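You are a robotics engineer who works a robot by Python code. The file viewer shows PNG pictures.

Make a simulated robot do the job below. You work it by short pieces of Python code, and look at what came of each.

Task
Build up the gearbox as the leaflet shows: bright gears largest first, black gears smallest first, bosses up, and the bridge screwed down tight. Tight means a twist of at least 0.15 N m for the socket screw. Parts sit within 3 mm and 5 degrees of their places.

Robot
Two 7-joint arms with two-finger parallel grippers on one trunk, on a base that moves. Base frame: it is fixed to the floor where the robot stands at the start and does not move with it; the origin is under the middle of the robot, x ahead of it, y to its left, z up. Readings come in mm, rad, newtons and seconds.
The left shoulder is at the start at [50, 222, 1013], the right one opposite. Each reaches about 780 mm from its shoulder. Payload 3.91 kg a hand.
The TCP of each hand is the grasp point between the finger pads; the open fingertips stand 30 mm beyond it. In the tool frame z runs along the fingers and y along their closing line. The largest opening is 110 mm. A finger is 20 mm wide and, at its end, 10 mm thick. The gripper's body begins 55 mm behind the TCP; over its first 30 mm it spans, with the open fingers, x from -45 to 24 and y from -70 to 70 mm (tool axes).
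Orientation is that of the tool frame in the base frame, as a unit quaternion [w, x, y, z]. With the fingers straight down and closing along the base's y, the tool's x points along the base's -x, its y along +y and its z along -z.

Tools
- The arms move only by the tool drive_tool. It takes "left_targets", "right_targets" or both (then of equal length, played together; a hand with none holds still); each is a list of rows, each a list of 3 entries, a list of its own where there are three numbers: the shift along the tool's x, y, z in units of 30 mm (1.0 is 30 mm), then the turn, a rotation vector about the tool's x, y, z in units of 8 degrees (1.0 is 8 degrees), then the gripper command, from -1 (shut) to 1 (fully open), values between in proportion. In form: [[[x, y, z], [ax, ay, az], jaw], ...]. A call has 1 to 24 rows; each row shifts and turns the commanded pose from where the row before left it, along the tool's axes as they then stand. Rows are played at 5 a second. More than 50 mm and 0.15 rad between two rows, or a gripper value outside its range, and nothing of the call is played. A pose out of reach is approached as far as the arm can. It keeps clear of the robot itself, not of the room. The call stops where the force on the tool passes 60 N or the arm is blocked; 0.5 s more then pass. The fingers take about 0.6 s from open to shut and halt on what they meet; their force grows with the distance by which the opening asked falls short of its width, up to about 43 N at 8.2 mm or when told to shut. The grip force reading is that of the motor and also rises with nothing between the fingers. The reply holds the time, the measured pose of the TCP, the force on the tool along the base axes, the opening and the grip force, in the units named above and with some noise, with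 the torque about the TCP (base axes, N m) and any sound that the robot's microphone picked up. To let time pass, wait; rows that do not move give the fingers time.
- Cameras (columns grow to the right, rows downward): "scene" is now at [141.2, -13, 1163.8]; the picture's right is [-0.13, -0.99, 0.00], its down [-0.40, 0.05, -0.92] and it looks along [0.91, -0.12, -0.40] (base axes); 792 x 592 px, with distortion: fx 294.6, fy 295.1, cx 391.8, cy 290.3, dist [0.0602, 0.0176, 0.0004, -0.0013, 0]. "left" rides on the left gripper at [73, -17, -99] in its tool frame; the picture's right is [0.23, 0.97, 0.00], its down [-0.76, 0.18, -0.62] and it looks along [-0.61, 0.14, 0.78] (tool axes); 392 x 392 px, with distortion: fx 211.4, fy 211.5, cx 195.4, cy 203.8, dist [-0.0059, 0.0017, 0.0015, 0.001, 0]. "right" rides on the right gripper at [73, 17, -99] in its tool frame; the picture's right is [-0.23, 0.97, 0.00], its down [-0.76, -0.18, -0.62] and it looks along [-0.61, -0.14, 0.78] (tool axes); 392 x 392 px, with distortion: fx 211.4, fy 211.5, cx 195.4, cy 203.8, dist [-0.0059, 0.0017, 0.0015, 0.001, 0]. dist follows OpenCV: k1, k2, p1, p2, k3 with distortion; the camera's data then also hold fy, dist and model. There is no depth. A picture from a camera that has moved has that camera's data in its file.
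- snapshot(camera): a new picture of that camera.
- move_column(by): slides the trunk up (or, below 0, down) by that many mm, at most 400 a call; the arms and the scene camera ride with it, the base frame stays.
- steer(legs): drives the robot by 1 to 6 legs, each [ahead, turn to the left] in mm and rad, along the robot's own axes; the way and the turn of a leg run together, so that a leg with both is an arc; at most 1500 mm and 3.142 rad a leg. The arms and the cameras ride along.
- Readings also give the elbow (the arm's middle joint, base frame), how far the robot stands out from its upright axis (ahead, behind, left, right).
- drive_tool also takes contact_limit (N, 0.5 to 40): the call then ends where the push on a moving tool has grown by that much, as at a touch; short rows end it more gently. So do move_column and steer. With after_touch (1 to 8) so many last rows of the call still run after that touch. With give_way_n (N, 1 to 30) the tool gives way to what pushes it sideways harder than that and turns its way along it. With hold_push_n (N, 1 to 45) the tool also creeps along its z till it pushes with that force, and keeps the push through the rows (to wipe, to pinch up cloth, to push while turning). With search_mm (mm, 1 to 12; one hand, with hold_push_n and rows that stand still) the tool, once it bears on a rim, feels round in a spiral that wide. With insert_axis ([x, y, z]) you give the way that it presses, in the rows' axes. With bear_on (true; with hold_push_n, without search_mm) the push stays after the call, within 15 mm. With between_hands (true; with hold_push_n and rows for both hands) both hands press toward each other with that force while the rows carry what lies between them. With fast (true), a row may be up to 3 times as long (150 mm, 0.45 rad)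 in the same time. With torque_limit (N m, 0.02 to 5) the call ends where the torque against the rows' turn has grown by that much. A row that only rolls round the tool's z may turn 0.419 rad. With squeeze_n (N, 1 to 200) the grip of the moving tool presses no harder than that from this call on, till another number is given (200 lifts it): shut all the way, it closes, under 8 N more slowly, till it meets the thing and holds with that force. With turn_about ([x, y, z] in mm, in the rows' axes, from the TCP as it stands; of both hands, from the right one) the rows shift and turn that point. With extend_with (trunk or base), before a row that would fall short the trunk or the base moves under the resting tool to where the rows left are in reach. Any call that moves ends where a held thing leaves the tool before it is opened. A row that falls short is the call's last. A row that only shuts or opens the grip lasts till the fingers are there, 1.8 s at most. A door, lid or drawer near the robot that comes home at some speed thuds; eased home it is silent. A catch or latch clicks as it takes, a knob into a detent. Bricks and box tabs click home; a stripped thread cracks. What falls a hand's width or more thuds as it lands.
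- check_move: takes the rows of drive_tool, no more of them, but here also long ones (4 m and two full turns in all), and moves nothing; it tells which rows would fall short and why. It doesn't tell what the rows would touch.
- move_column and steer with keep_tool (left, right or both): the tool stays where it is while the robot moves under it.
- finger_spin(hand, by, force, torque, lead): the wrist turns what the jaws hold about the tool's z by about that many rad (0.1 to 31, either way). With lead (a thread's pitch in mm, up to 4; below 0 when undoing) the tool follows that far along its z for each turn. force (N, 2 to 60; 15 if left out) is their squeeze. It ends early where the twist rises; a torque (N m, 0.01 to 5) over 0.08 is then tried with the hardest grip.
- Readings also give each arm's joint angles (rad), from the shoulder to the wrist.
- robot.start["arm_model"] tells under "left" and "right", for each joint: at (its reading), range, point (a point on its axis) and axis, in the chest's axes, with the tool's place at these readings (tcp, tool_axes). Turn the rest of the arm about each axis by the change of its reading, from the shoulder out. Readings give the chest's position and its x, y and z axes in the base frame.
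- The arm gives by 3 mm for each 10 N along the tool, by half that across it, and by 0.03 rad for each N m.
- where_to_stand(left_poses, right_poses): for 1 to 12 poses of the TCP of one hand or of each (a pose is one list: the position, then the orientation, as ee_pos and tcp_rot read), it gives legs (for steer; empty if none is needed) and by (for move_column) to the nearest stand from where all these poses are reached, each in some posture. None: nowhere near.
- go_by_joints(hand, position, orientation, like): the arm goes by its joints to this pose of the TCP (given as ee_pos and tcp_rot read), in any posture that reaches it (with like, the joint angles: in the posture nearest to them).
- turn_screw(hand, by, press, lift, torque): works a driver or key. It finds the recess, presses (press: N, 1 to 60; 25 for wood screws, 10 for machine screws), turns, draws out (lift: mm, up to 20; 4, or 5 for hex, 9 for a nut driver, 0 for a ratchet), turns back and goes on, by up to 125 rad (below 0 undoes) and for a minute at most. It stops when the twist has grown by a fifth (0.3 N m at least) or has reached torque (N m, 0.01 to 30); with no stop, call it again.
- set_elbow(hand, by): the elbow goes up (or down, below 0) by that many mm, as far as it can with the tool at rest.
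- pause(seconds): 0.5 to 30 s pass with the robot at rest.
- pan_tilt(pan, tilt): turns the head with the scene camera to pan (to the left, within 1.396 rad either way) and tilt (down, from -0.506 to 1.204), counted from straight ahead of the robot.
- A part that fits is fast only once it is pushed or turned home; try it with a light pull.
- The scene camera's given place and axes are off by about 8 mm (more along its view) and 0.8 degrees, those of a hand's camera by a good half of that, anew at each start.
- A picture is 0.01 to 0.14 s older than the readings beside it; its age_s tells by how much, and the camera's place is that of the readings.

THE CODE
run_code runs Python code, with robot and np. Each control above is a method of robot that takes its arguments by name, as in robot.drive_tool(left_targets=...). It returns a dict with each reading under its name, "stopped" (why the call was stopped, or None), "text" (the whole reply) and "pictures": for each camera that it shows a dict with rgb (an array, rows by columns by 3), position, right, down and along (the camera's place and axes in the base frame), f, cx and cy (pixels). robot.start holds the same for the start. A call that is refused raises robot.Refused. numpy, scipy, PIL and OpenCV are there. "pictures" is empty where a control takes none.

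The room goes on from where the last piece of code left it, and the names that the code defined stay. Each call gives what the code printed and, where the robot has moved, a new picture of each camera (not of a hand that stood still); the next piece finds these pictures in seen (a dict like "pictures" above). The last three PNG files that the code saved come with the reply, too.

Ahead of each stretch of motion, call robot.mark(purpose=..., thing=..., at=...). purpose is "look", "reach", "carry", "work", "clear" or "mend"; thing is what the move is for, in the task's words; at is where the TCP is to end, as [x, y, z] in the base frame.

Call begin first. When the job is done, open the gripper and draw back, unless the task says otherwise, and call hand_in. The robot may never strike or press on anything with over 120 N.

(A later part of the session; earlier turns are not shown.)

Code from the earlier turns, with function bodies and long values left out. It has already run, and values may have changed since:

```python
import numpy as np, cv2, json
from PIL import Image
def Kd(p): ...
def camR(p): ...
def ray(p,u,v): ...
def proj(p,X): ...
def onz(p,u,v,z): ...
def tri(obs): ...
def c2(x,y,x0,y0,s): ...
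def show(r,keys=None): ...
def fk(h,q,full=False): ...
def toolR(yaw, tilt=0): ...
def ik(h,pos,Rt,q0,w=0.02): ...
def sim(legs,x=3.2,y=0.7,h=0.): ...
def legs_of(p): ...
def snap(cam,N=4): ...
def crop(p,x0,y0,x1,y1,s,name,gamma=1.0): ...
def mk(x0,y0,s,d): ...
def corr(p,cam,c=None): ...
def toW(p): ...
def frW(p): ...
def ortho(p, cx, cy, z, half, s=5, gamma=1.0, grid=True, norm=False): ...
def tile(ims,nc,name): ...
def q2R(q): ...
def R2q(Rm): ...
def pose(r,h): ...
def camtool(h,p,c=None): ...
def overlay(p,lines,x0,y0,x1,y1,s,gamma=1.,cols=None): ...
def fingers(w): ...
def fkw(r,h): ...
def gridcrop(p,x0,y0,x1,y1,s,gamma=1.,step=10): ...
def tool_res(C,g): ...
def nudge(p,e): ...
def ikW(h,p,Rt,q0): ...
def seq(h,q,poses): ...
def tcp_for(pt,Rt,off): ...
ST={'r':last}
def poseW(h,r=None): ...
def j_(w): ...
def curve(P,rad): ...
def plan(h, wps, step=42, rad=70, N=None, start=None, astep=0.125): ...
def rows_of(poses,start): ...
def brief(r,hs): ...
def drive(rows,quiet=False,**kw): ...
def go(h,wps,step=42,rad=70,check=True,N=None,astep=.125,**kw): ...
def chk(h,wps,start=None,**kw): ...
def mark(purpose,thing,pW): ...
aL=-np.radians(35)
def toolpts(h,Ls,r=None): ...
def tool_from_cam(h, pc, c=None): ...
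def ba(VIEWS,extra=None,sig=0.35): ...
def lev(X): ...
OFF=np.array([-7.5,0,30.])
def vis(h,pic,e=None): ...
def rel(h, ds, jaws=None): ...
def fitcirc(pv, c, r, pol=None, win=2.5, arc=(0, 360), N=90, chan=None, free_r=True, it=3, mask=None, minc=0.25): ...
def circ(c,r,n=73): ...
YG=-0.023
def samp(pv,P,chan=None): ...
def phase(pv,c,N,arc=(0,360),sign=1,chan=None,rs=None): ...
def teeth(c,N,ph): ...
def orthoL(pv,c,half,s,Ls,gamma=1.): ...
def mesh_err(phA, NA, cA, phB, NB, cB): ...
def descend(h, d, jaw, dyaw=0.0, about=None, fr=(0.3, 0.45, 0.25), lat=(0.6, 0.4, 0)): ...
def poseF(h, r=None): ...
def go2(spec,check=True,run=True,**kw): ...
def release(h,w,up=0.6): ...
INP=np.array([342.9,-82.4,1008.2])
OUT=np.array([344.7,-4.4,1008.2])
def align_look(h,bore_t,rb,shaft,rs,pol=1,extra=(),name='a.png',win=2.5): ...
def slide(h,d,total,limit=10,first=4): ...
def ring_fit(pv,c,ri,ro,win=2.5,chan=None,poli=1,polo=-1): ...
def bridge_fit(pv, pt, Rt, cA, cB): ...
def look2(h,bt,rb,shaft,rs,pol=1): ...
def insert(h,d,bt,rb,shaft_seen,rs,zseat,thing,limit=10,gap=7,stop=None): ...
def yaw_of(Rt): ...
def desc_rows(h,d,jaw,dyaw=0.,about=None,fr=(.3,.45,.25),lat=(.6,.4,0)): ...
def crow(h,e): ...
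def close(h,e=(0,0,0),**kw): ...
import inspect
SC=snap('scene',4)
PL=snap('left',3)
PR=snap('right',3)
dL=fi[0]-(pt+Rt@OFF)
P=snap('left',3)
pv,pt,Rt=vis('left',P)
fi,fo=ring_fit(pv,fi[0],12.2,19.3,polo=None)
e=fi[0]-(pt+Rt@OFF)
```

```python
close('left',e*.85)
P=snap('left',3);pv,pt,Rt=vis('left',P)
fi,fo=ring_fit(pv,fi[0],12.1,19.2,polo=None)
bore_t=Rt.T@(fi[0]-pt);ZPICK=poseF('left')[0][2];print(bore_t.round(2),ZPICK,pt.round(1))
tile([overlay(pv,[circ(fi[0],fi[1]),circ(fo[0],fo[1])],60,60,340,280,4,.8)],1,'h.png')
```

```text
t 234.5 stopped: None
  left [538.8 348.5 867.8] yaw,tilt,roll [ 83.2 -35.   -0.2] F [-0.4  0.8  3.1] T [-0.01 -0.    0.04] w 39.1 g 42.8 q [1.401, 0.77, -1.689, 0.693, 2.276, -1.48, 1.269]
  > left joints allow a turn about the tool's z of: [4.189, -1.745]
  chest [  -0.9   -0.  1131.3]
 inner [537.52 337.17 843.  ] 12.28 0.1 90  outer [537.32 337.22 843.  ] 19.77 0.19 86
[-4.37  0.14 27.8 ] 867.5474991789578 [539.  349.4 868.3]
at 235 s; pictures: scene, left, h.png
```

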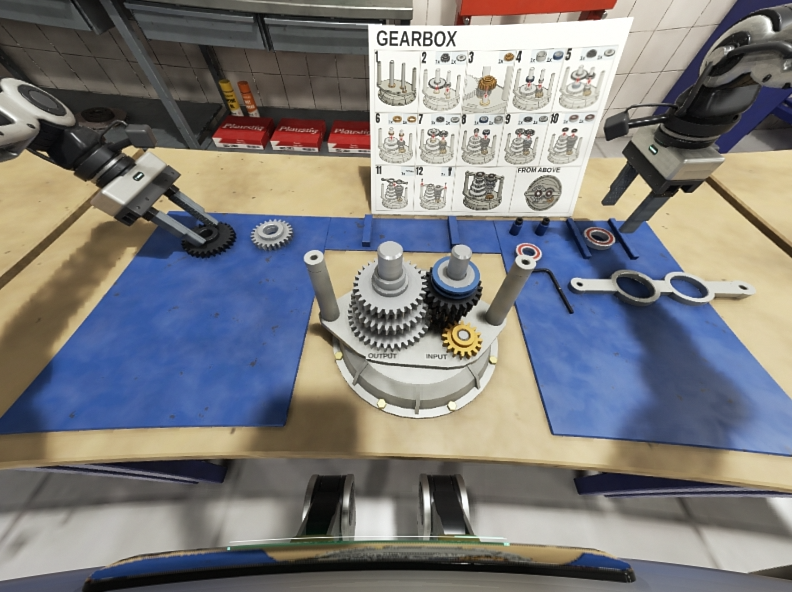

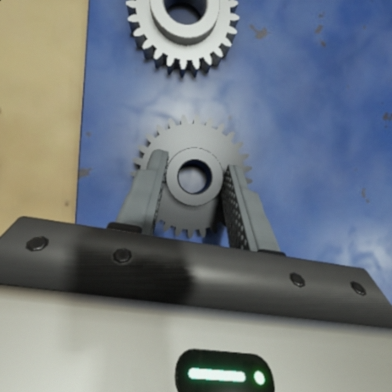

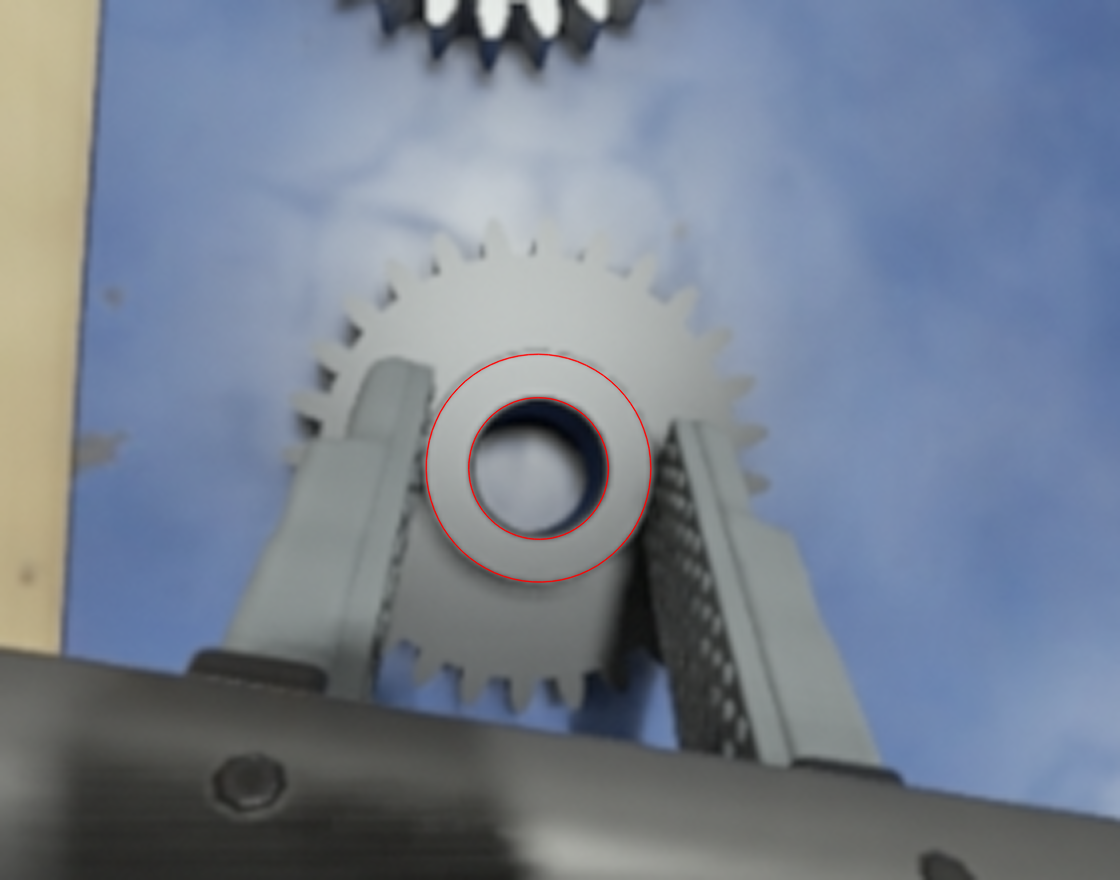

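```python
Rb=toolR(YG,aL);p0,R0=poseW('left')
hov=tcp_for(INP+[-2,-1,20+11],Rb,bore_t);print(hov)
Rm_=toolR(0.45,aL)
wps=[(p0+[0,0,60],None,None),(np.array([455,150,1075.]),Rm_,None),(hov+[12,45,14],Rb,None),(hov,Rb,None)]
mark('carry','largest black gear',hov)
r=go('left',wps,astep=.135,rad=60)
if r is not None:
    pv,pt,Rt,fb,fs,fo,fL,fR=align_look('left',bore_t,12.2,INP,8.7)
```

```text
[ 353.25816178  -83.8271544  1064.47857879]
t 238.2 stopped: None
  left [ 353.   -82.5 1061.1] yaw,tilt,roll [ -1.5 -34.8   0.1] F [ 0.2 -0.5 -5.4] T [-0.   -0.08  0.05] w 39.1 g 43.1 q [1.775, -0.093, -1.573, 1.096, 2.342, -1.859, 1.278]
  > left joints allow a turn about the tool's z of: [4.363, -1.92]
  chest [   0.2    1.1 1132.3]
tcp [ 352.8  -83.6 1060.1] [ 353.2  -81.7 1061. ]
bore ([340.67, -83.05, 1034.8], 12.52, 0.02, 68)
shaft ([341.38, -84.54, 1008.2], 8.65, 0.11, 90)
other ([343.37, -7.04, 1008.2], 11.4, 0.1, 90)
posts ([345.61, 79.18, 991.2], 11.21, 0.1, 90) ([339.69, -157.14, 991.2], 10.71, 0.1, 90)
at 238 s; pictures: scene, left, a.png
```

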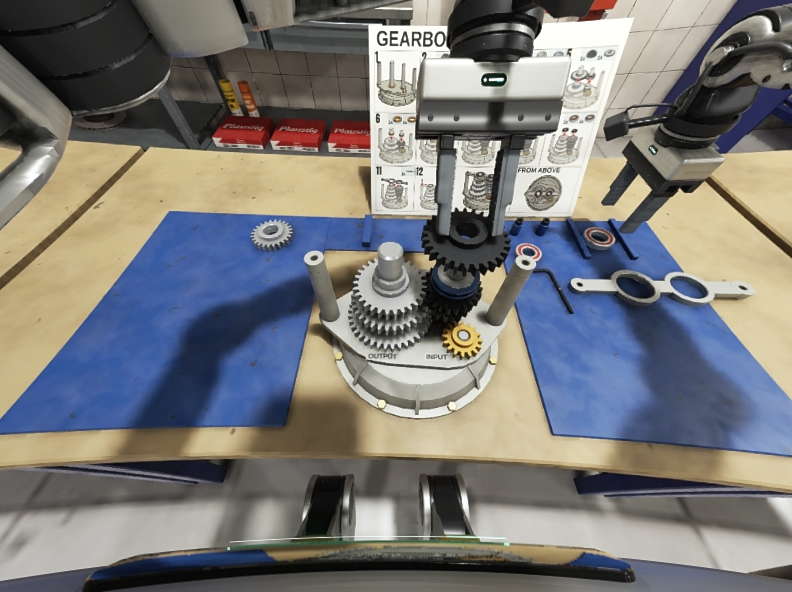

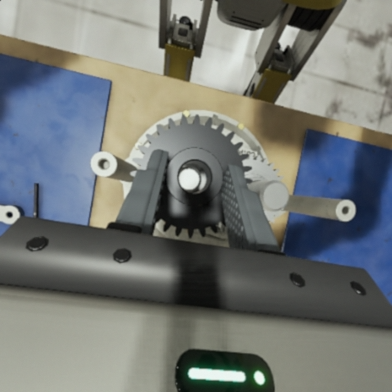

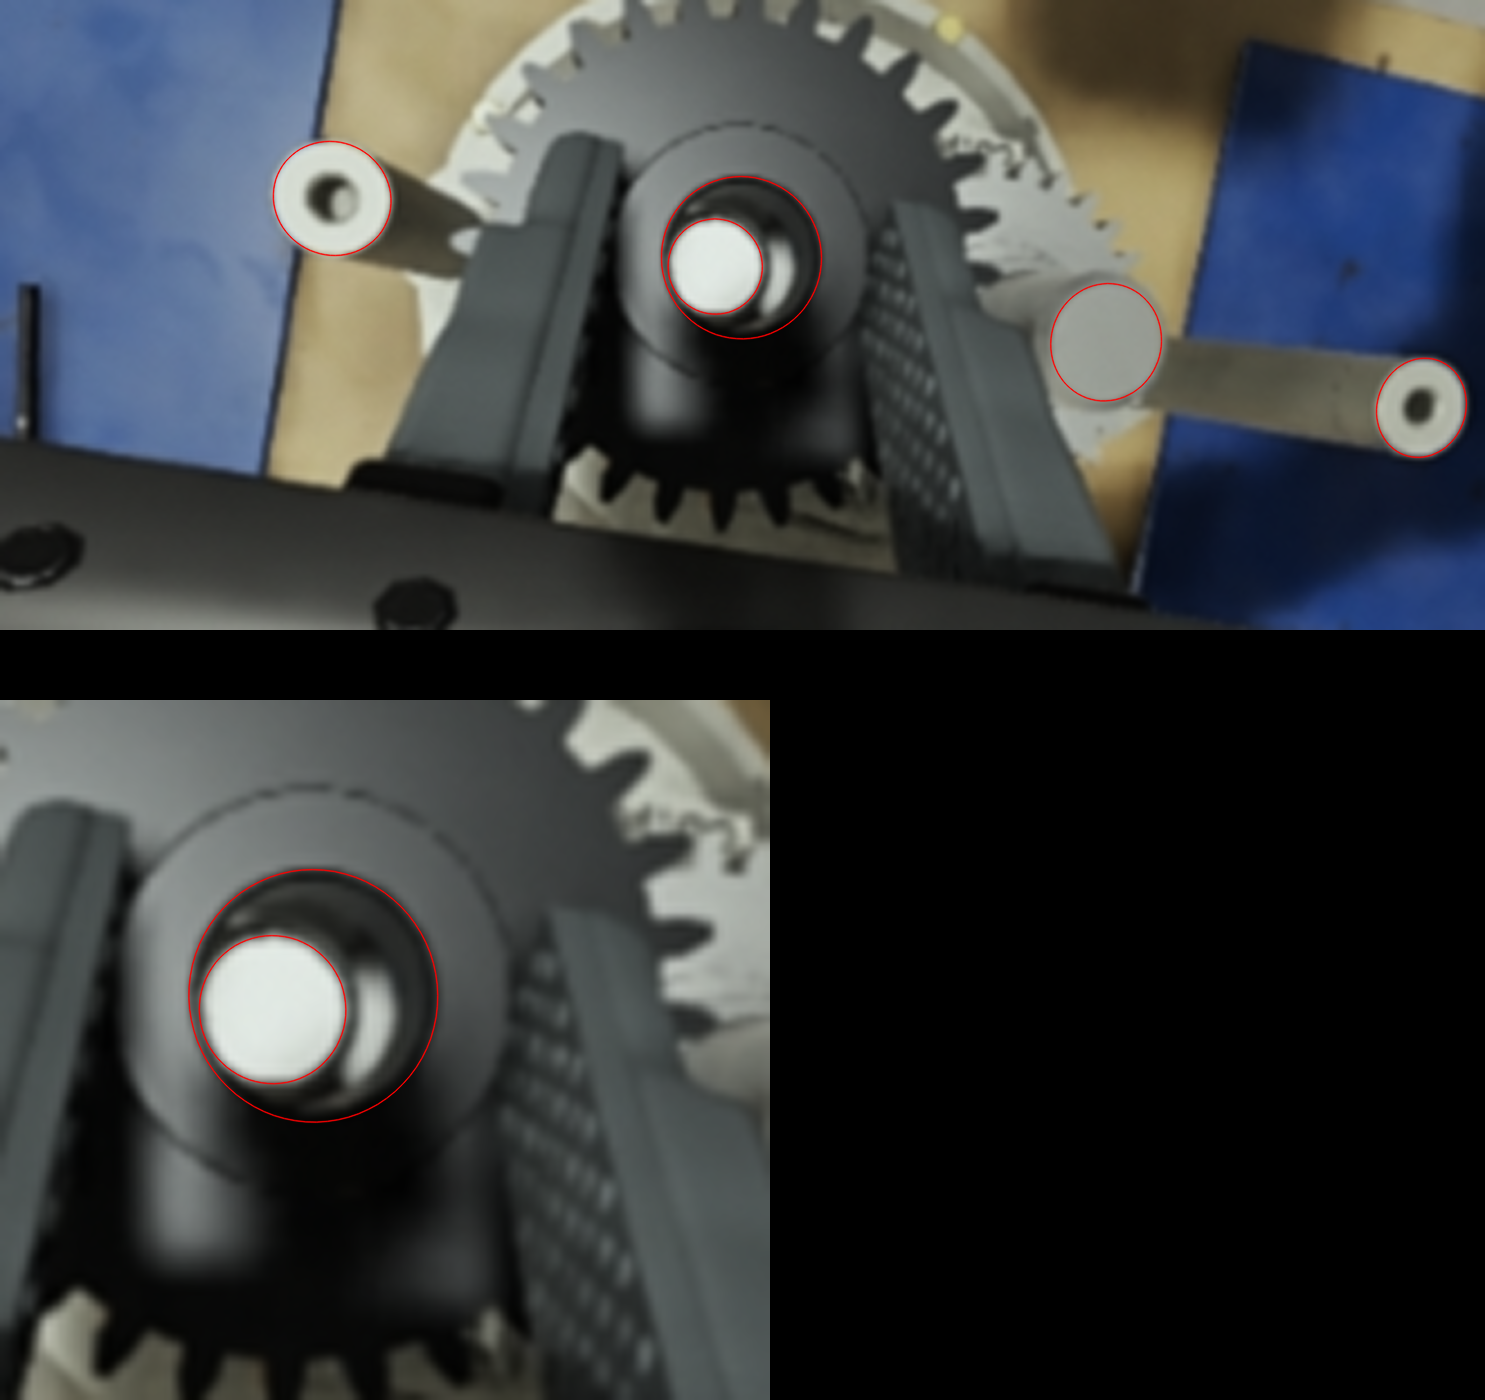

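```python
d=fs[0]-fb[0]
r=insert('left',d,bore_t,12.2,fs[0],8.7,ZPICK+145,'largest black gear')
print('rise',poseF('left')[0][2]-ZPICK)
```

```text
t 241.4 stopped: stopped in row 12 (left hand): the force on the tool changed by as much as was asked; the commanded pose now lies on the row's line, as far along as the tool got
  left [ 353.8  -84.1 1013.1] yaw,tilt,roll [ -1.4 -35.1  -0. ] F [-0.6  3.9 -2.1] T [-0.02 -0.02 -0.02] w 39.1 g 43.3 q [1.682, -0.093, -1.609, 1.117, 2.271, -1.798, 1.25]
  > left joints allow a turn about the tool's z of: [4.363, -2.094]
  > stopped in row 12 (left hand): the force on the tool changed by as much as was asked; the commanded pose now lies on the row's line, as far along as the tool got
  chest [   0.1    1.3 1132.3]
z [ 353.8  -83.5 1013. ]
rise 145.4385297476291
at 241 s; pictures: scene, left
```

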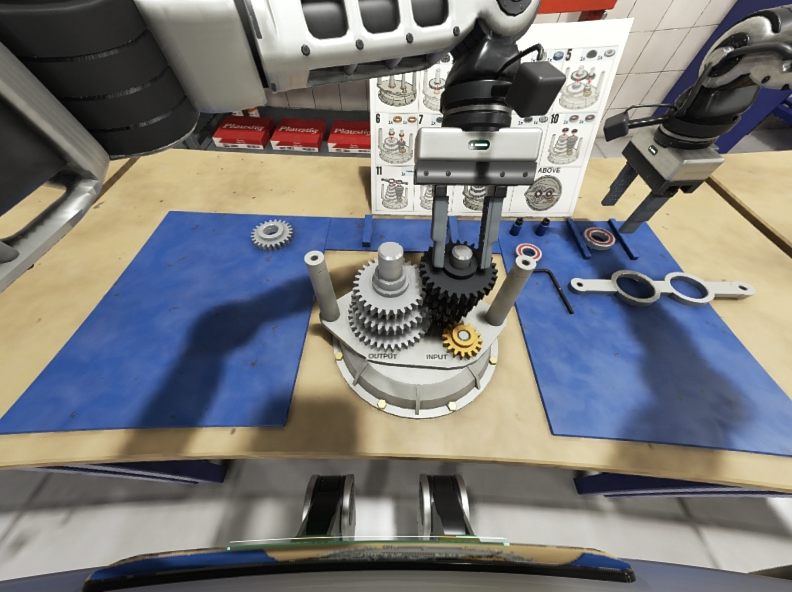

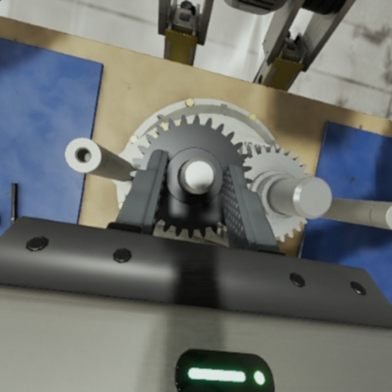

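```python
pvb,_,_=vis('left',PL)
fi,fo=ring_fit(pvb,[552,224,843],15.2,22.3,win=4,polo=None)
cB=fi[0].copy()
phB=phase(pvb,[cB[0],cB[1],835.6],24,sign=1,chan=[1,0,0]);print('phB',phB)
Pn=snap('left',3);pv,pt,Rt=vis('left',Pn)
cA=pt+Rt@bore_t;cA[2]=981
phA=phase(pv,cA,28,arc=(140,220),sign=-1);print('phA hand',phA)
phA=phA[0]
yaw=1.45
me=mesh_err(phA,28,INP,phB[0]+np.degrees(YG-yaw),24,OUT);print('me',me)
tile([orthoL(pv,cA,55,6,teeth(cA,28,phA),.7),orthoL(pvb,[cB[0],cB[1],835.6],55,6,teeth([cB[0],cB[1],835.6],24,phB[0]))],2,'a.png')
```

```text
inner [552.2  223.63 843.  ] 14.54 0.18 90  outer [552.33 224.14 843.  ] 22.25 0.1 37
phB (2.4857692200729633, 0.9756402672938793)
phA hand (6.277011824424846, 0.91380148713816)
me 4.223452945204791
at 241 s; pictures: a.png
```

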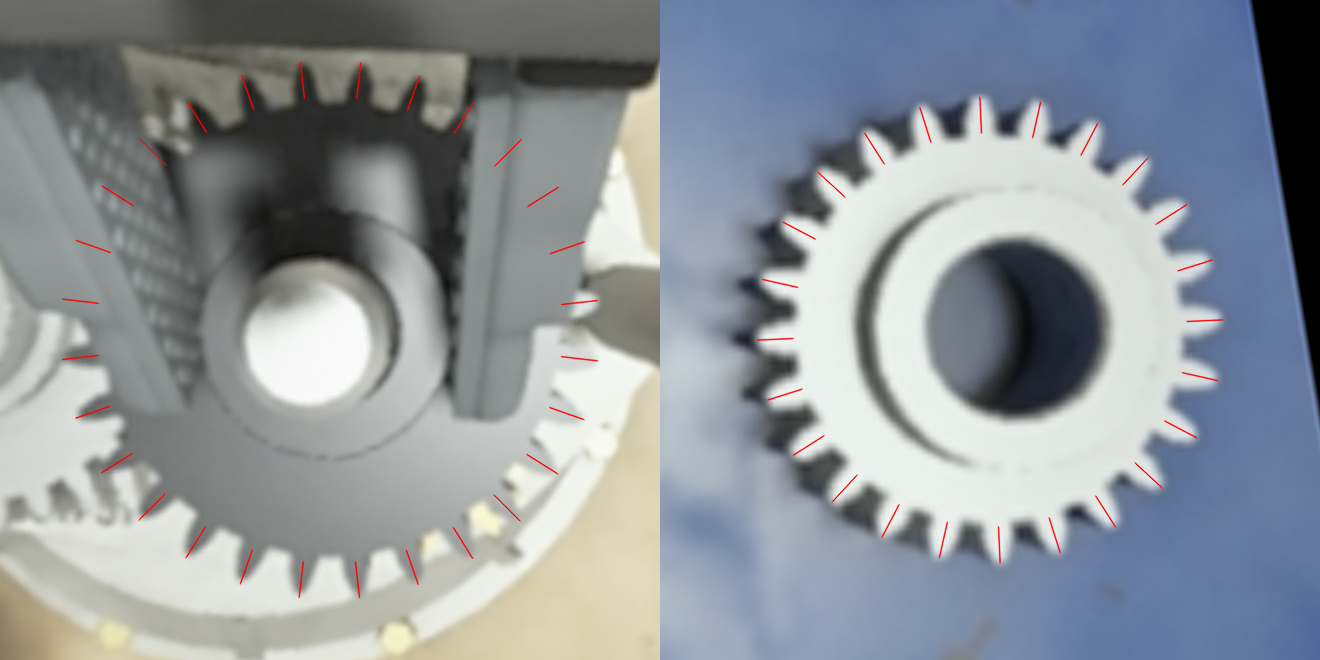

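```python
yawP=1.45-np.radians(me);Ra=toolR(yawP,aL)
pre=tcp_for(cB,Ra,OFF);pre[2]=867+52;print(pre)
q=seq('left',np.array(ST['r']['left_joint angles']),[('mid',np.array([455,140,1060.]),toolR(.5,aL)),('pre',pre,Ra),('pick',pre-[0,0,52],Ra)])
p0=poseW('left')[0]
mark('clear','largest black gear',p0+[0,0,45])
release('left',52)
p0=poseW('left')[0]
wps=[(p0+[6,0,58],None,None),(np.array([450,130,1062.]),toolR(.55,aL),58),(pre+[0,0,45],Ra,58),(pre,Ra,58)]
mark('reach','smallest bright gear',pre-[0,0,52])
r=go('left',wps,astep=.135,rad=50)
if r is not None:
    P=snap('left',3);pv,pt,Rt=vis('left',P)
    fi,fo=ring_fit(pv,cB,14.8,22.3,win=3.5,polo=None)
    phB=phase(pv,[fi[0][0],fi[0][1],835.6],24,arc=[(-120,-60),(60,120)],sign=1,chan=[1,0,0]);print('phB',phB)
    s_=corr(snap('scene',4),'scene')
    phA2=phase(s_,[342.8,-82.1,981],28,arc=(120,240),sign=-1);print('phA scene',phA2)
    c_=[fi[0][0],fi[0][1],835.6]
    tile([orthoL(s_,[342.8,-82.1,981],55,6,teeth([342.8,-82.1,981],28,phA2[0]),.6),orthoL(pv,c_,55,6,teeth(c_,24,phB[0])+[circ(fi[0],fi[1])])],2,'a.png')
```

```text
[554.33864903 234.48416261 919.        ]
mid [ 1.77  0.52 -1.61  1.18  2.3  -1.9   1.3 ] err 0.0 elbow [ 313.  353. 1179.] wrist [ 551.  192. 1216.]
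pre [ 1.52  0.68 -1.69  0.93  2.25 -1.42  1.54] err 0.0 elbow [ 294.  393. 1114.] wrist [ 575.  341. 1075.]
pick [ 1.42  0.64 -1.69  0.86  2.24 -1.36  1.46] err 0.0 elbow [ 298.  384. 1089.] wrist [ 575.  341. 1023.]
t 242.7 stopped: None
  left [ 353.6  -85.1 1013. ] yaw,tilt,roll [ -1.4 -35.1  -0. ] F [-0.4  0.4 -1.4] T [-0.    0.04  0.02] w 52.1 g 0.0 q [1.682, -0.094, -1.609, 1.115, 2.271, -1.796, 1.25]
  > left joints allow a turn about the tool's z of: [4.363, -2.094]
  chest [  -0.     0.9 1132.4]
t 246.2 stopped: None
  left [555.2 234.3 920.7] yaw,tilt,roll [ 78.5 -35.1   0.1] F [-0.3  0.3  0.3] T [-0.03 -0.   -0.03] w 58.2 g 0.0 q [1.501, 0.665, -1.662, 0.906, 2.229, -1.435, 1.522]
  > left joints allow a turn about the tool's z of: [4.538, -1.571]
  chest [  -0.2    0.2 1133. ]
 inner [551.47 225.41 843.  ] 14.63 0.1 90  outer [551.17 225.56 843.  ] 22.07 0.1 47
phB (2.8443163055190817, 0.8691903638384264)
phA scene (12.697248842497293, 0.9743115186151728)
at 246 s; pictures: scene, left, a.png
```

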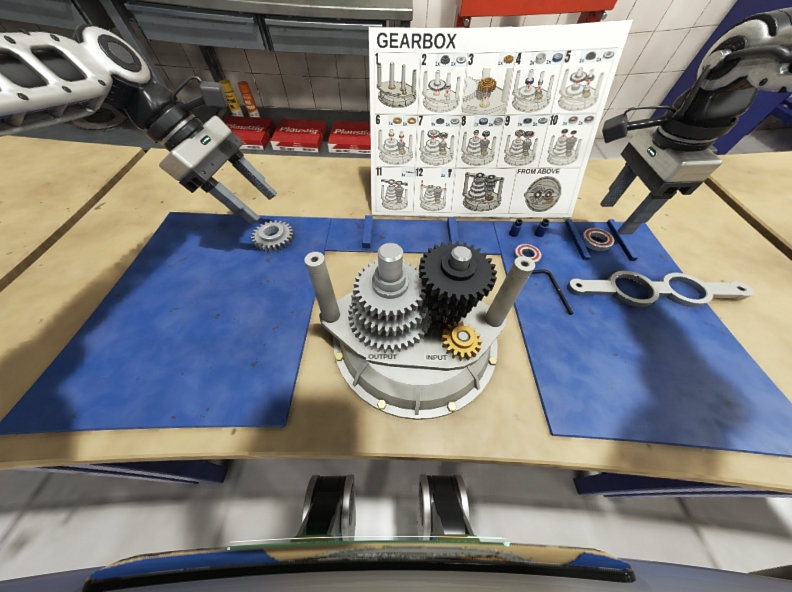

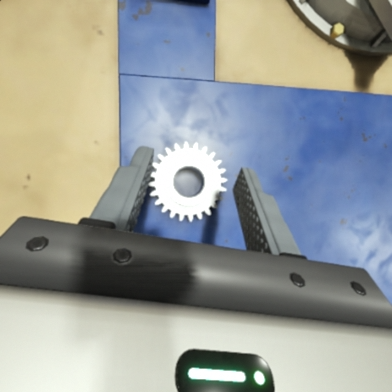

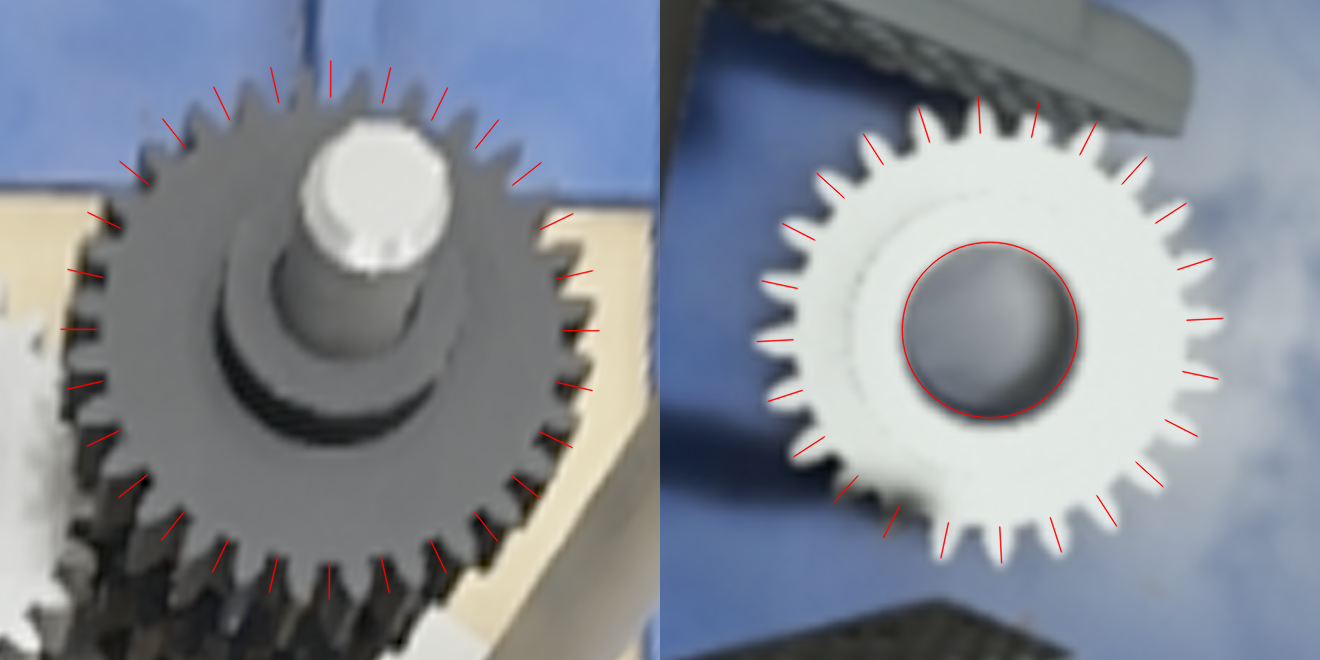

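```python
me=mesh_err(phA,28,INP,phB[0]+np.degrees(YG-yaw_of(Rt)),24,OUT);print('me',me,np.degrees(yaw_of(Rt)))
dL=fi[0]-(pt+Rt@OFF); dL[2]=867.5-poseF('left')[0][2];print(dL)
drive({'left':desc_rows('left',dL,57)})
P=snap('left',3);pv,pt,Rt=vis('left',P)
fi,fo=ring_fit(pv,fi[0],14.8,22.2,polo=None)
e=fi[0]-(pt+Rt@OFF);e[2]=867-poseF('left')[0][2];print('e',e.round(2),poseF('left')[0].round(1),pt.round(1))
tile([overlay(pv,[circ(fi[0],fi[1]),circ(fo[0],fo[1])],60,60,340,280,4,1.2)],1,'h.png')
```

```text
me -0.7711207854112345 78.44285364879947
[ -1.36592631   0.73963517 -52.46706481]
t 247.3 stopped: None
  left [553.2 235.8 866.9] yaw,tilt,roll [ 78.6 -35.1   0.1] F [0.5 0.6 0.8] T [ 0.05 -0.01  0.02] w 57.2 g 0.0 q [1.393, 0.641, -1.646, 0.852, 2.208, -1.374, 1.452]
  > left joints allow a turn about the tool's z of: [4.538, -1.571]
  chest [  -0.     0.1 1133. ]
 inner [552.18 223.92 843.  ] 14.76 0.18 90  outer [551.98 224.1  843.  ] 22.35 0.1 49
e [ 0.76 -1.05  0.54] [552.9 236.4 866.5] [553.6 235.8 867.1]
at 247 s; pictures: scene, left, h.png
```

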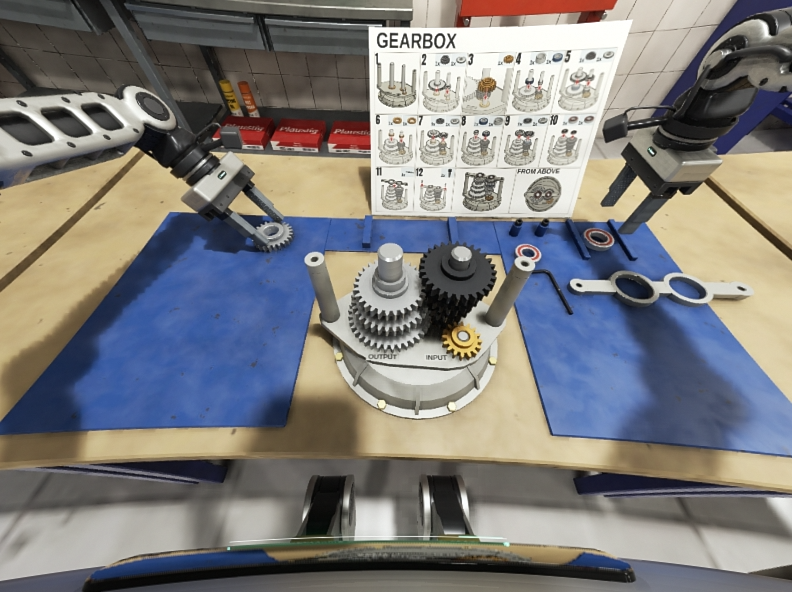

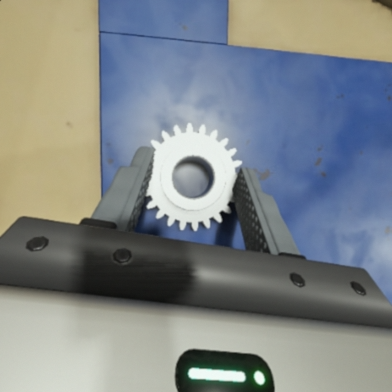

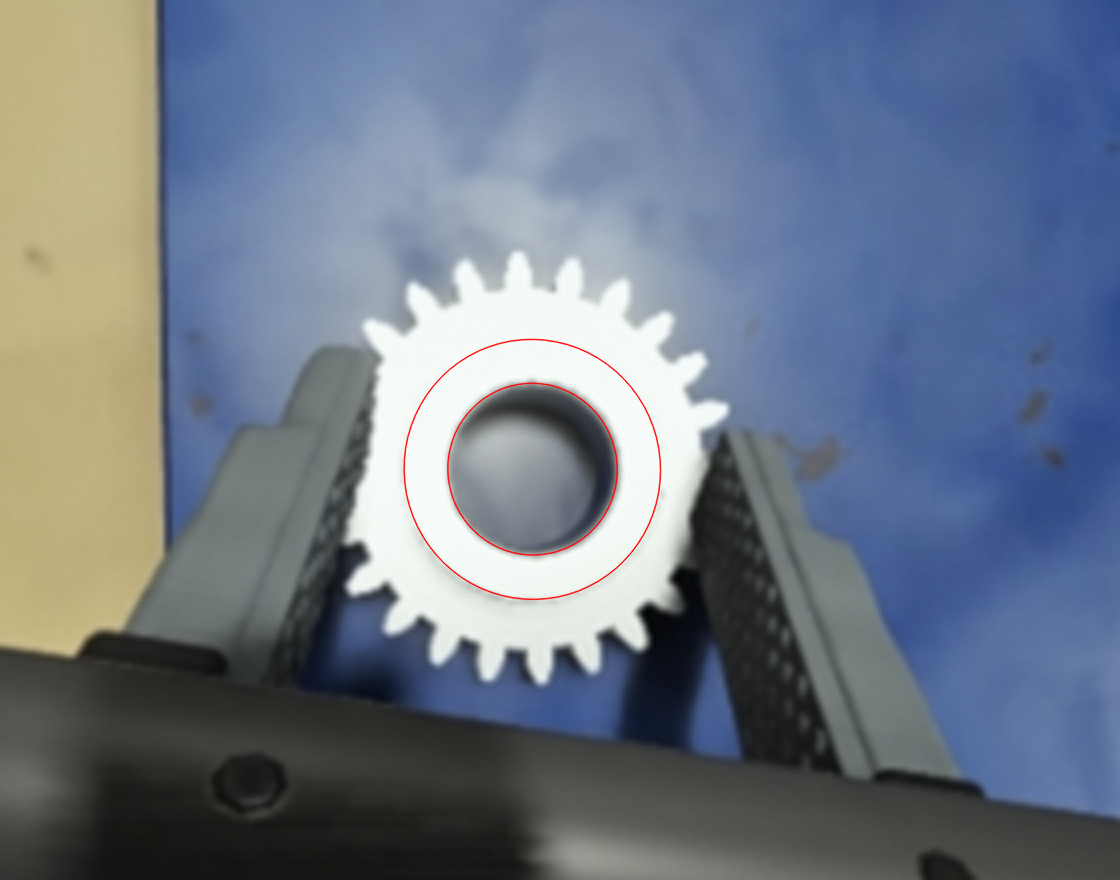

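```python
e[2]=0
r=close('left',e*.85)
P=snap('left',3);pv,pt,Rt=vis('left',P)
fi,fo=ring_fit(pv,fi[0],14.8,22.3,polo=None)
bore_t=Rt.T@(fi[0]-pt);ZPICK=poseF('left')[0][2];print(bore_t.round(2),ZPICK,pt.round(1))
phB=phase(pv,[fi[0][0],fi[0][1],835.6],24,arc=[(-130,-70),(55,100)],sign=1,chan=[1,0,0]);print('phB',phB)
me=mesh_err(phA,28,INP,phB[0]+np.degrees(YG-yaw_of(Rt)),24,OUT);print('me',me)
if 43<r['left_gripper_width']<46.5 and abs(me)<3:
    Rb=toolR(YG+np.radians(me),aL);p0,R0=poseW('left')
    hov=tcp_for(OUT+[-1.5,-2,20+12],Rb,bore_t);print(hov)
    wps=[(p0+[0,0,60],None,None),(np.array([460,140,1070.]),toolR(.5,aL),None),(hov+[14,30,14],Rb,None),(hov,Rb,None)]
    mark('carry','smallest bright gear',hov)
    r=go('left',wps,astep=.135,rad=60)
    if r is not None:
        pv,pt,Rt,fb,fs,fo,fL,fR=align_look('left',bore_t,14.9,OUT,11.6,pol=-1*-1)
```

```text
t 248.1 stopped: None
  left [553.1 234.7 867. ] yaw,tilt,roll [ 78.9 -34.9   0.1] F [0.5 2.4 4.6] T [-0.04  0.23 -0.08] w 44.1 g 42.7 q [1.393, 0.637, -1.646, 0.85, 2.208, -1.372, 1.456]
  > left joints allow a turn about the tool's z of: [4.538, -1.571]
  chest [  -0.3    0.2 1133. ]
 inner [552.01 223.13 843.  ] 14.82 0.15 90  outer [551.51 222.69 843.  ] 23.01 0.11 53
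[-4.6  -0.17 26.73] 866.5372972147876 [554.1 234.5 867.6]
phB (2.858493408096735, 0.8675811751621938)
me -0.3731653824772252
[ 354.76056642   -6.56710272 1064.73706428]
t 251.4 stopped: None
  left [ 356.1   -6.5 1062.6] yaw,tilt,roll [ -2.  -34.9  -0.2] F [ 0.2 -0.6 -4. ] T [-0.01 -0.05 -0.01] w 44.2 g 43.0 q [1.763, 0.161, -1.552, 1.346, 2.327, -1.873, 1.278]
  > left joints allow a turn about the tool's z of: [4.363, -2.094]
  chest [  -0.1    0.5 1132.2]
tcp [ 357.5   -5.5 1063.2] [ 356.3   -6.  1062.5]
bore ([345.99, -5.04, 1038.62], 15.16, 0.1, 74)
shaft ([344.4, -4.73, 1008.2], 11.64, 0.1, 90)
other ([342.47, -82.55, 1008.2], 8.64, 0.09, 90)
posts ([346.49, 81.38, 991.2], 11.02, 0.1, 90) ([340.83, -155.54, 991.2], 10.84, 0.09, 69)
at 251 s; pictures: scene, left, a.png
```

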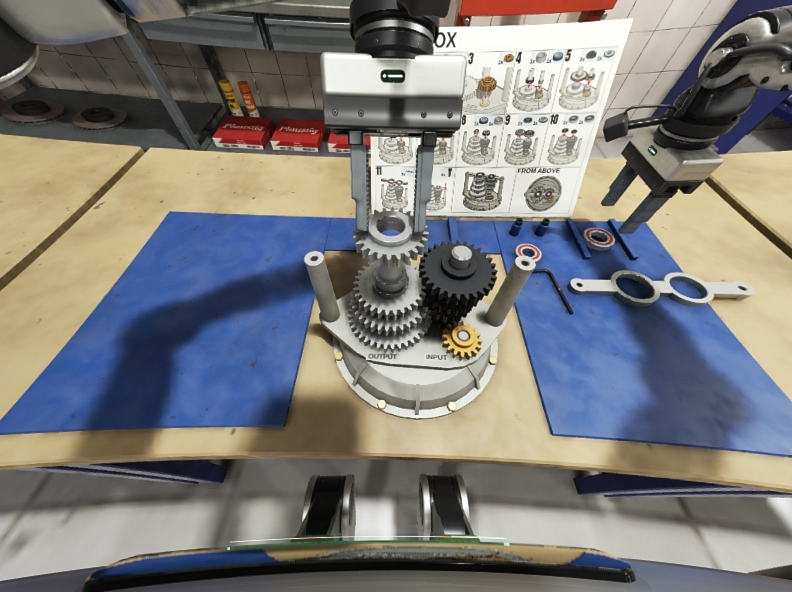

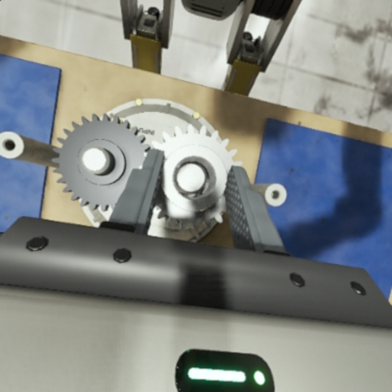

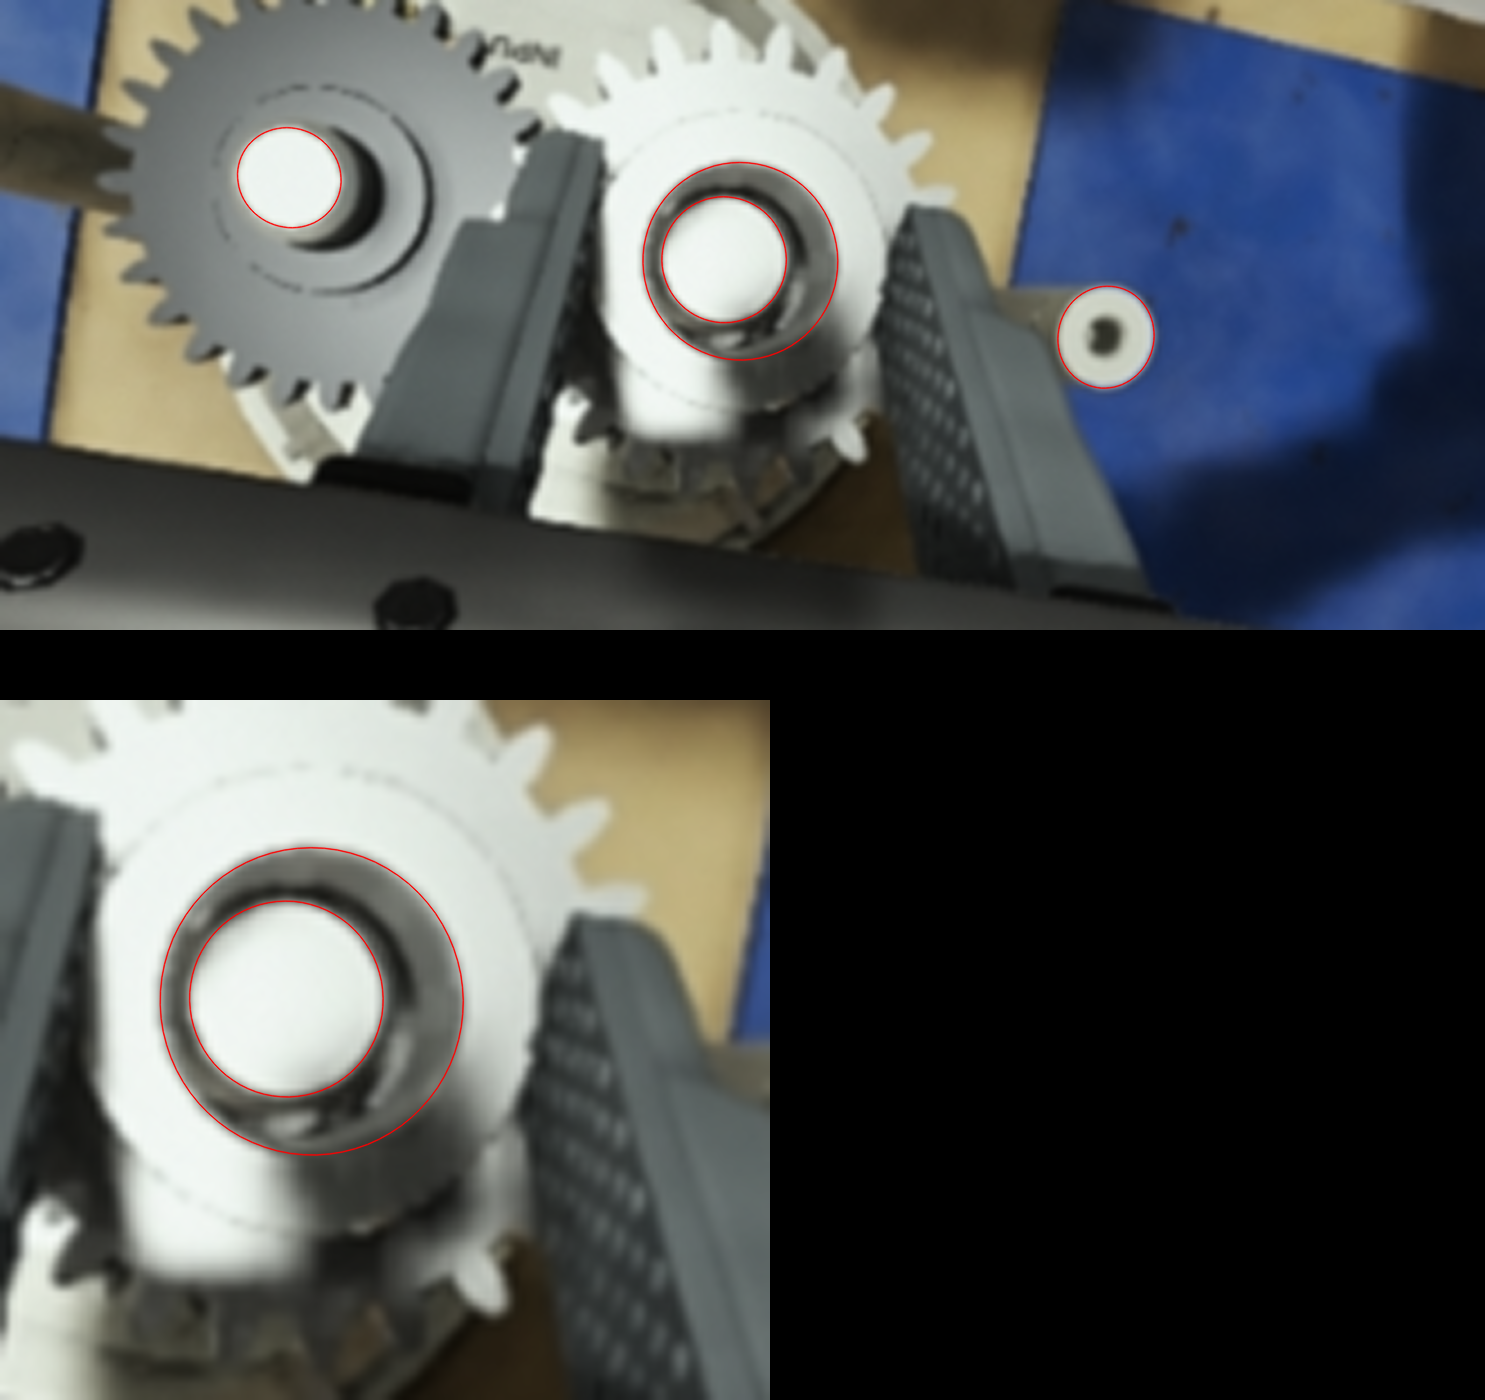

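```python
cA=np.array([fo[0][0],fo[0][1],981.]);cBf=fb[0]-[0,0,7.4]
pA=phase(pv,cA,28,arc=[(200,250),(285,360)],sign=-1);pB=phase(pv,cBf,24,arc=(130,215),sign=1)
me=mesh_err(pA[0],28,fo[0],pB[0],24,fs[0]);print(pA,pB,'me',me)
tile([orthoL(pv,cA,55,6,teeth(cA,28,pA[0]),.8),orthoL(pv,cBf,55,6,teeth(cBf,24,pB[0]),1.5)],2,'a.png')
if abs(me)<1.2:
    d=fs[0]-fb[0]
    r=insert('left',d,bore_t,15,fs[0],11.6,ZPICK+145,'smallest bright gear')
    print('rise',poseF('left')[0][2]-ZPICK)
```

```text
(6.802320994997275, 0.7894640755056946) (12.18549515377587, 0.8924723382702915) me -0.6989933584611308
t 254.5 stopped: stopped in row 12 (left hand): the force on the tool changed by as much as was asked; the commanded pose now lies on the row's line, as far along as the tool got
  left [ 355.5   -5.2 1012.9] yaw,tilt,roll [ -1.9 -34.9  -0.3] F [-0.3  0.4 -3.4] T [ 0.06 -0.01 -0.02] w 44.2 g 42.8 q [1.672, 0.176, -1.59, 1.393, 2.243, -1.798, 1.258]
  > left joints allow a turn about the tool's z of: [4.363, -2.094]
  > stopped in row 12 (left hand): the force on the tool changed by as much as was asked; the commanded pose now lies on the row's line, as far along as the tool got
  chest [  -0.1    0.5 1132.1]
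z [ 355.3   -5.1 1012.5]
rise 145.94872498486018
at 255 s; pictures: scene, left, a.png
```

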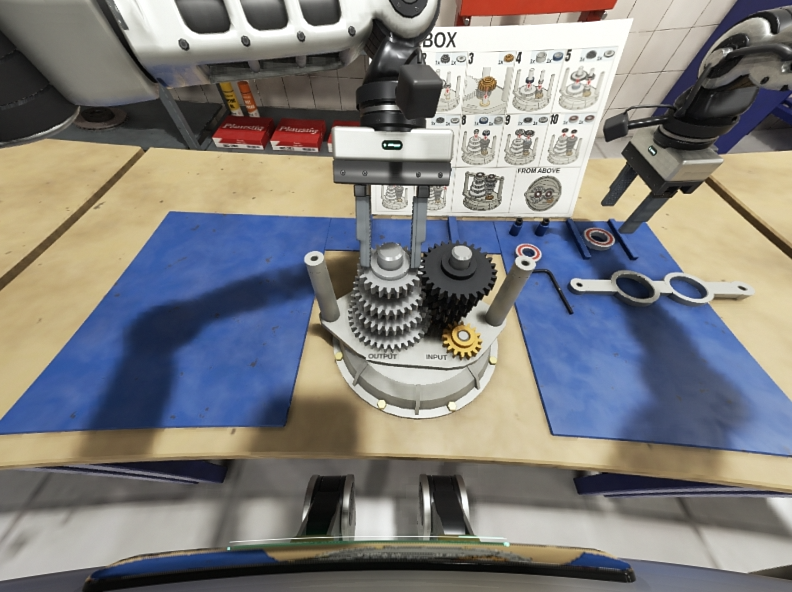

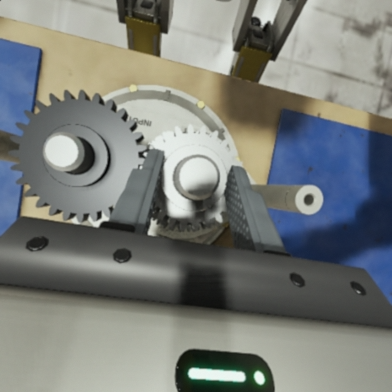

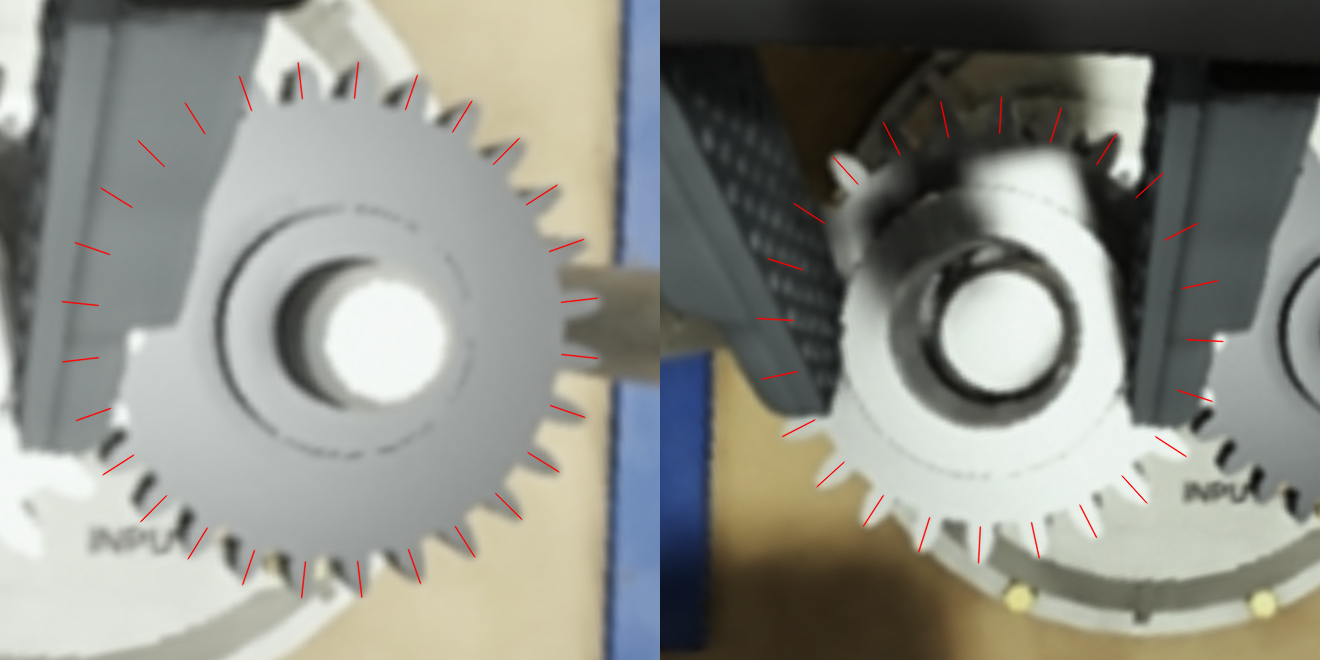

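```python
PR=snap('right',3);pvr,ptr,Rtr=vis('right',PR)
for z in (834.5,836.5):
    fi,fo=ring_fit(pvr,[547,-406,z],14.7,26,win=3,chan=[1,.5,-.5])
    fr_=fitcirc(pvr,fi[0],22.3,1,win=1.5,chan=[-.3,1,0]);print(z,fr_)
tile([overlay(pvr,[circ(fi[0],fi[1]),circ(fo[0],fo[1]),circ(fr_[0],fr_[1])],130,80,270,220,7,1.)],1,'h.png')
print(ptr,poseF('right')[0])
q=np.array(ST['r']['right_joint angles']);print(q)
YBr=np.radians(-91.1);RV=toolR(YBr,0)
seq('right',q,[('pick',np.array([547,-406,857.]),RV),('mid',np.array([450,-220,1070.]),RV),('out hov',np.array([345,-4,1060.]),RV),('out',np.array([345,-4,1022.]),RV),('inp',np.array([343,-82,1022.]),RV),('br',np.array([344,-45,1022.]),RV),('postL',np.array([347,82,1070.]),RV),('postL',np.array([347,82,1035.]),RV),('postR',np.array([341,-156,1035.]),RV),('scr',np.array([569,-254,878.]),RV)])
q=np.array(ST['r']['left_joint angles'])
seq('left',q,[('mid',np.array([380,140,1085.]),toolR(-.5,aL/2)),('park',np.array([400,300,1060.]),toolR(-1.2,0))])
print([j['range'] for j in robot.start['arm_model']['right']['joints']] if 'joints' in robot.start['arm_model']['right'] else robot.start['arm_model']['right'])
```

```text
inner [ 544.68 -403.75  834.5 ] 14.25 0.12 90  outer [ 544.78 -403.6   834.5 ] 25.93 0.1 90
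834.5 (array([ 544.64917757, -404.13396086,  834.5       ]), np.float64(22.602133151425473), 0.09852475398175287, 90)
 inner [ 544.47 -403.48  836.5 ] 14.6 0.29 90  outer [ 544.97 -402.75  836.5 ] 25.61 0.11 90
836.5 (array([ 544.83406777, -403.27320063,  836.5       ]), np.float64(22.32350705309848), 0.09642721094715512, 90)
[ 544.57764111 -404.83151737  910.19503072] [ 543.76347134 -405.47372119  911.2178695 ]
[ 1.791  0.806 -2.138  1.038 -1.229  1.311 -1.407]
pick [ 1.67  0.78 -2.13  0.98 -1.22  1.22 -1.44] err 0.0 elbow [ 274. -418. 1141.] wrist [ 547. -406. 1047.]
mid [ 2.23  0.76 -2.04  1.68 -1.11  1.54 -0.75] err 0.0 elbow [ 236. -414. 1260.] wrist [ 450. -220. 1260.]
out hov [ 2.26  0.25 -1.89  1.84 -0.94  1.32 -0.16] err 0.0 elbow [ 279. -279. 1310.] wrist [ 345.   -4. 1250.]
out [ 2.21  0.24 -1.94  1.89 -1.01  1.23 -0.12] err 0.0 elbow [ 290. -274. 1298.] wrist [ 345.   -4. 1212.]
inp [ 2.26  0.5  -2.01  2.06 -1.06  1.25 -0.2 ] err 0.0 elbow [ 265. -348. 1293.] wrist [ 343.  -82. 1212.]
br [ 2.23  0.37 -1.97  1.99 -1.04  1.24 -0.16] err 0.0 elbow [ 279. -313. 1297.] wrist [ 344.  -45. 1212.]
postL [ 2.23 -0.02 -1.83  1.56 -0.89  1.37 -0.14] err 0.0 elbow [ 288. -197. 1307.] wrist [ 347.   82. 1260.]
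postL [ 2.19 -0.03 -1.88  1.6  -0.94  1.29 -0.11] err 0.0 elbow [ 296. -193. 1295.] wrist [ 347.   82. 1225.]
postR [ 2.32  0.76 -2.06  2.15 -1.09  1.36 -0.35] err 0.0 elbow [ 223. -414. 1276.] wrist [ 341. -156. 1225.]
scr [ 1.73  0.52 -2.14  1.08 -1.19  1.22 -1.1 ] err 0.0 elbow [ 315. -355. 1160.] wrist [ 569. -254. 1068.]
mid [ 1.89  0.56 -1.54  1.69  2.07 -1.98  0.71] err 0.0 elbow [ 299.  364. 1212.] wrist [ 430.  113. 1266.]
park [ 1.84  1.12 -1.49  1.88  1.79 -1.84 -0.41] err 0.0 elbow [ 191.  482. 1169.] wrist [ 400.  300. 1250.]
{'at': [2.94926, 0.48695, -2.14885, 1.39766, -0.47054, 2.00992, -2.34153], 'range': [[-1.15192, 2.96706], [-0.40143, 2.56563], [-2.56563, 2.56563], [0.03491, 2.51327], [-2.86234, 2.86234], [-2.00713, 2.00713], [-3.00197, 3.00197]], 'point': [[50.0, -157.8, 0.0], [50.0, -222.2, 0.0], [65.1, -264.0, 77.4], [112.5, -346.7, 263.8], [171.9, -298.7, 319.1], [295.5, -171.7, 402.4], [295.5, -171.7, 347.4]], 'axis': [[0.0, -1.0, 0.0], [0.9815, 0.0, -0.1912], [0.169, -0.468, 0.8674], [-0.7732, 0.4829, 0.4111], [0.6313, 0.6484, 0.4255], [-0.7168, 0.6972, 0.001], [-0.0004, 0.0009, -1.0]], 'slides': [False, False, False, False, False, False, False], 'tcp': [295.5, -171.6, 212.4], 'tool_axes': [[-1.0, 0.0009, 0.0004], [0.0009, 1.0, 0.0009], [-0.0004, 0.0009, -1.0]]}
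at 255 s; pictures: h.png
```

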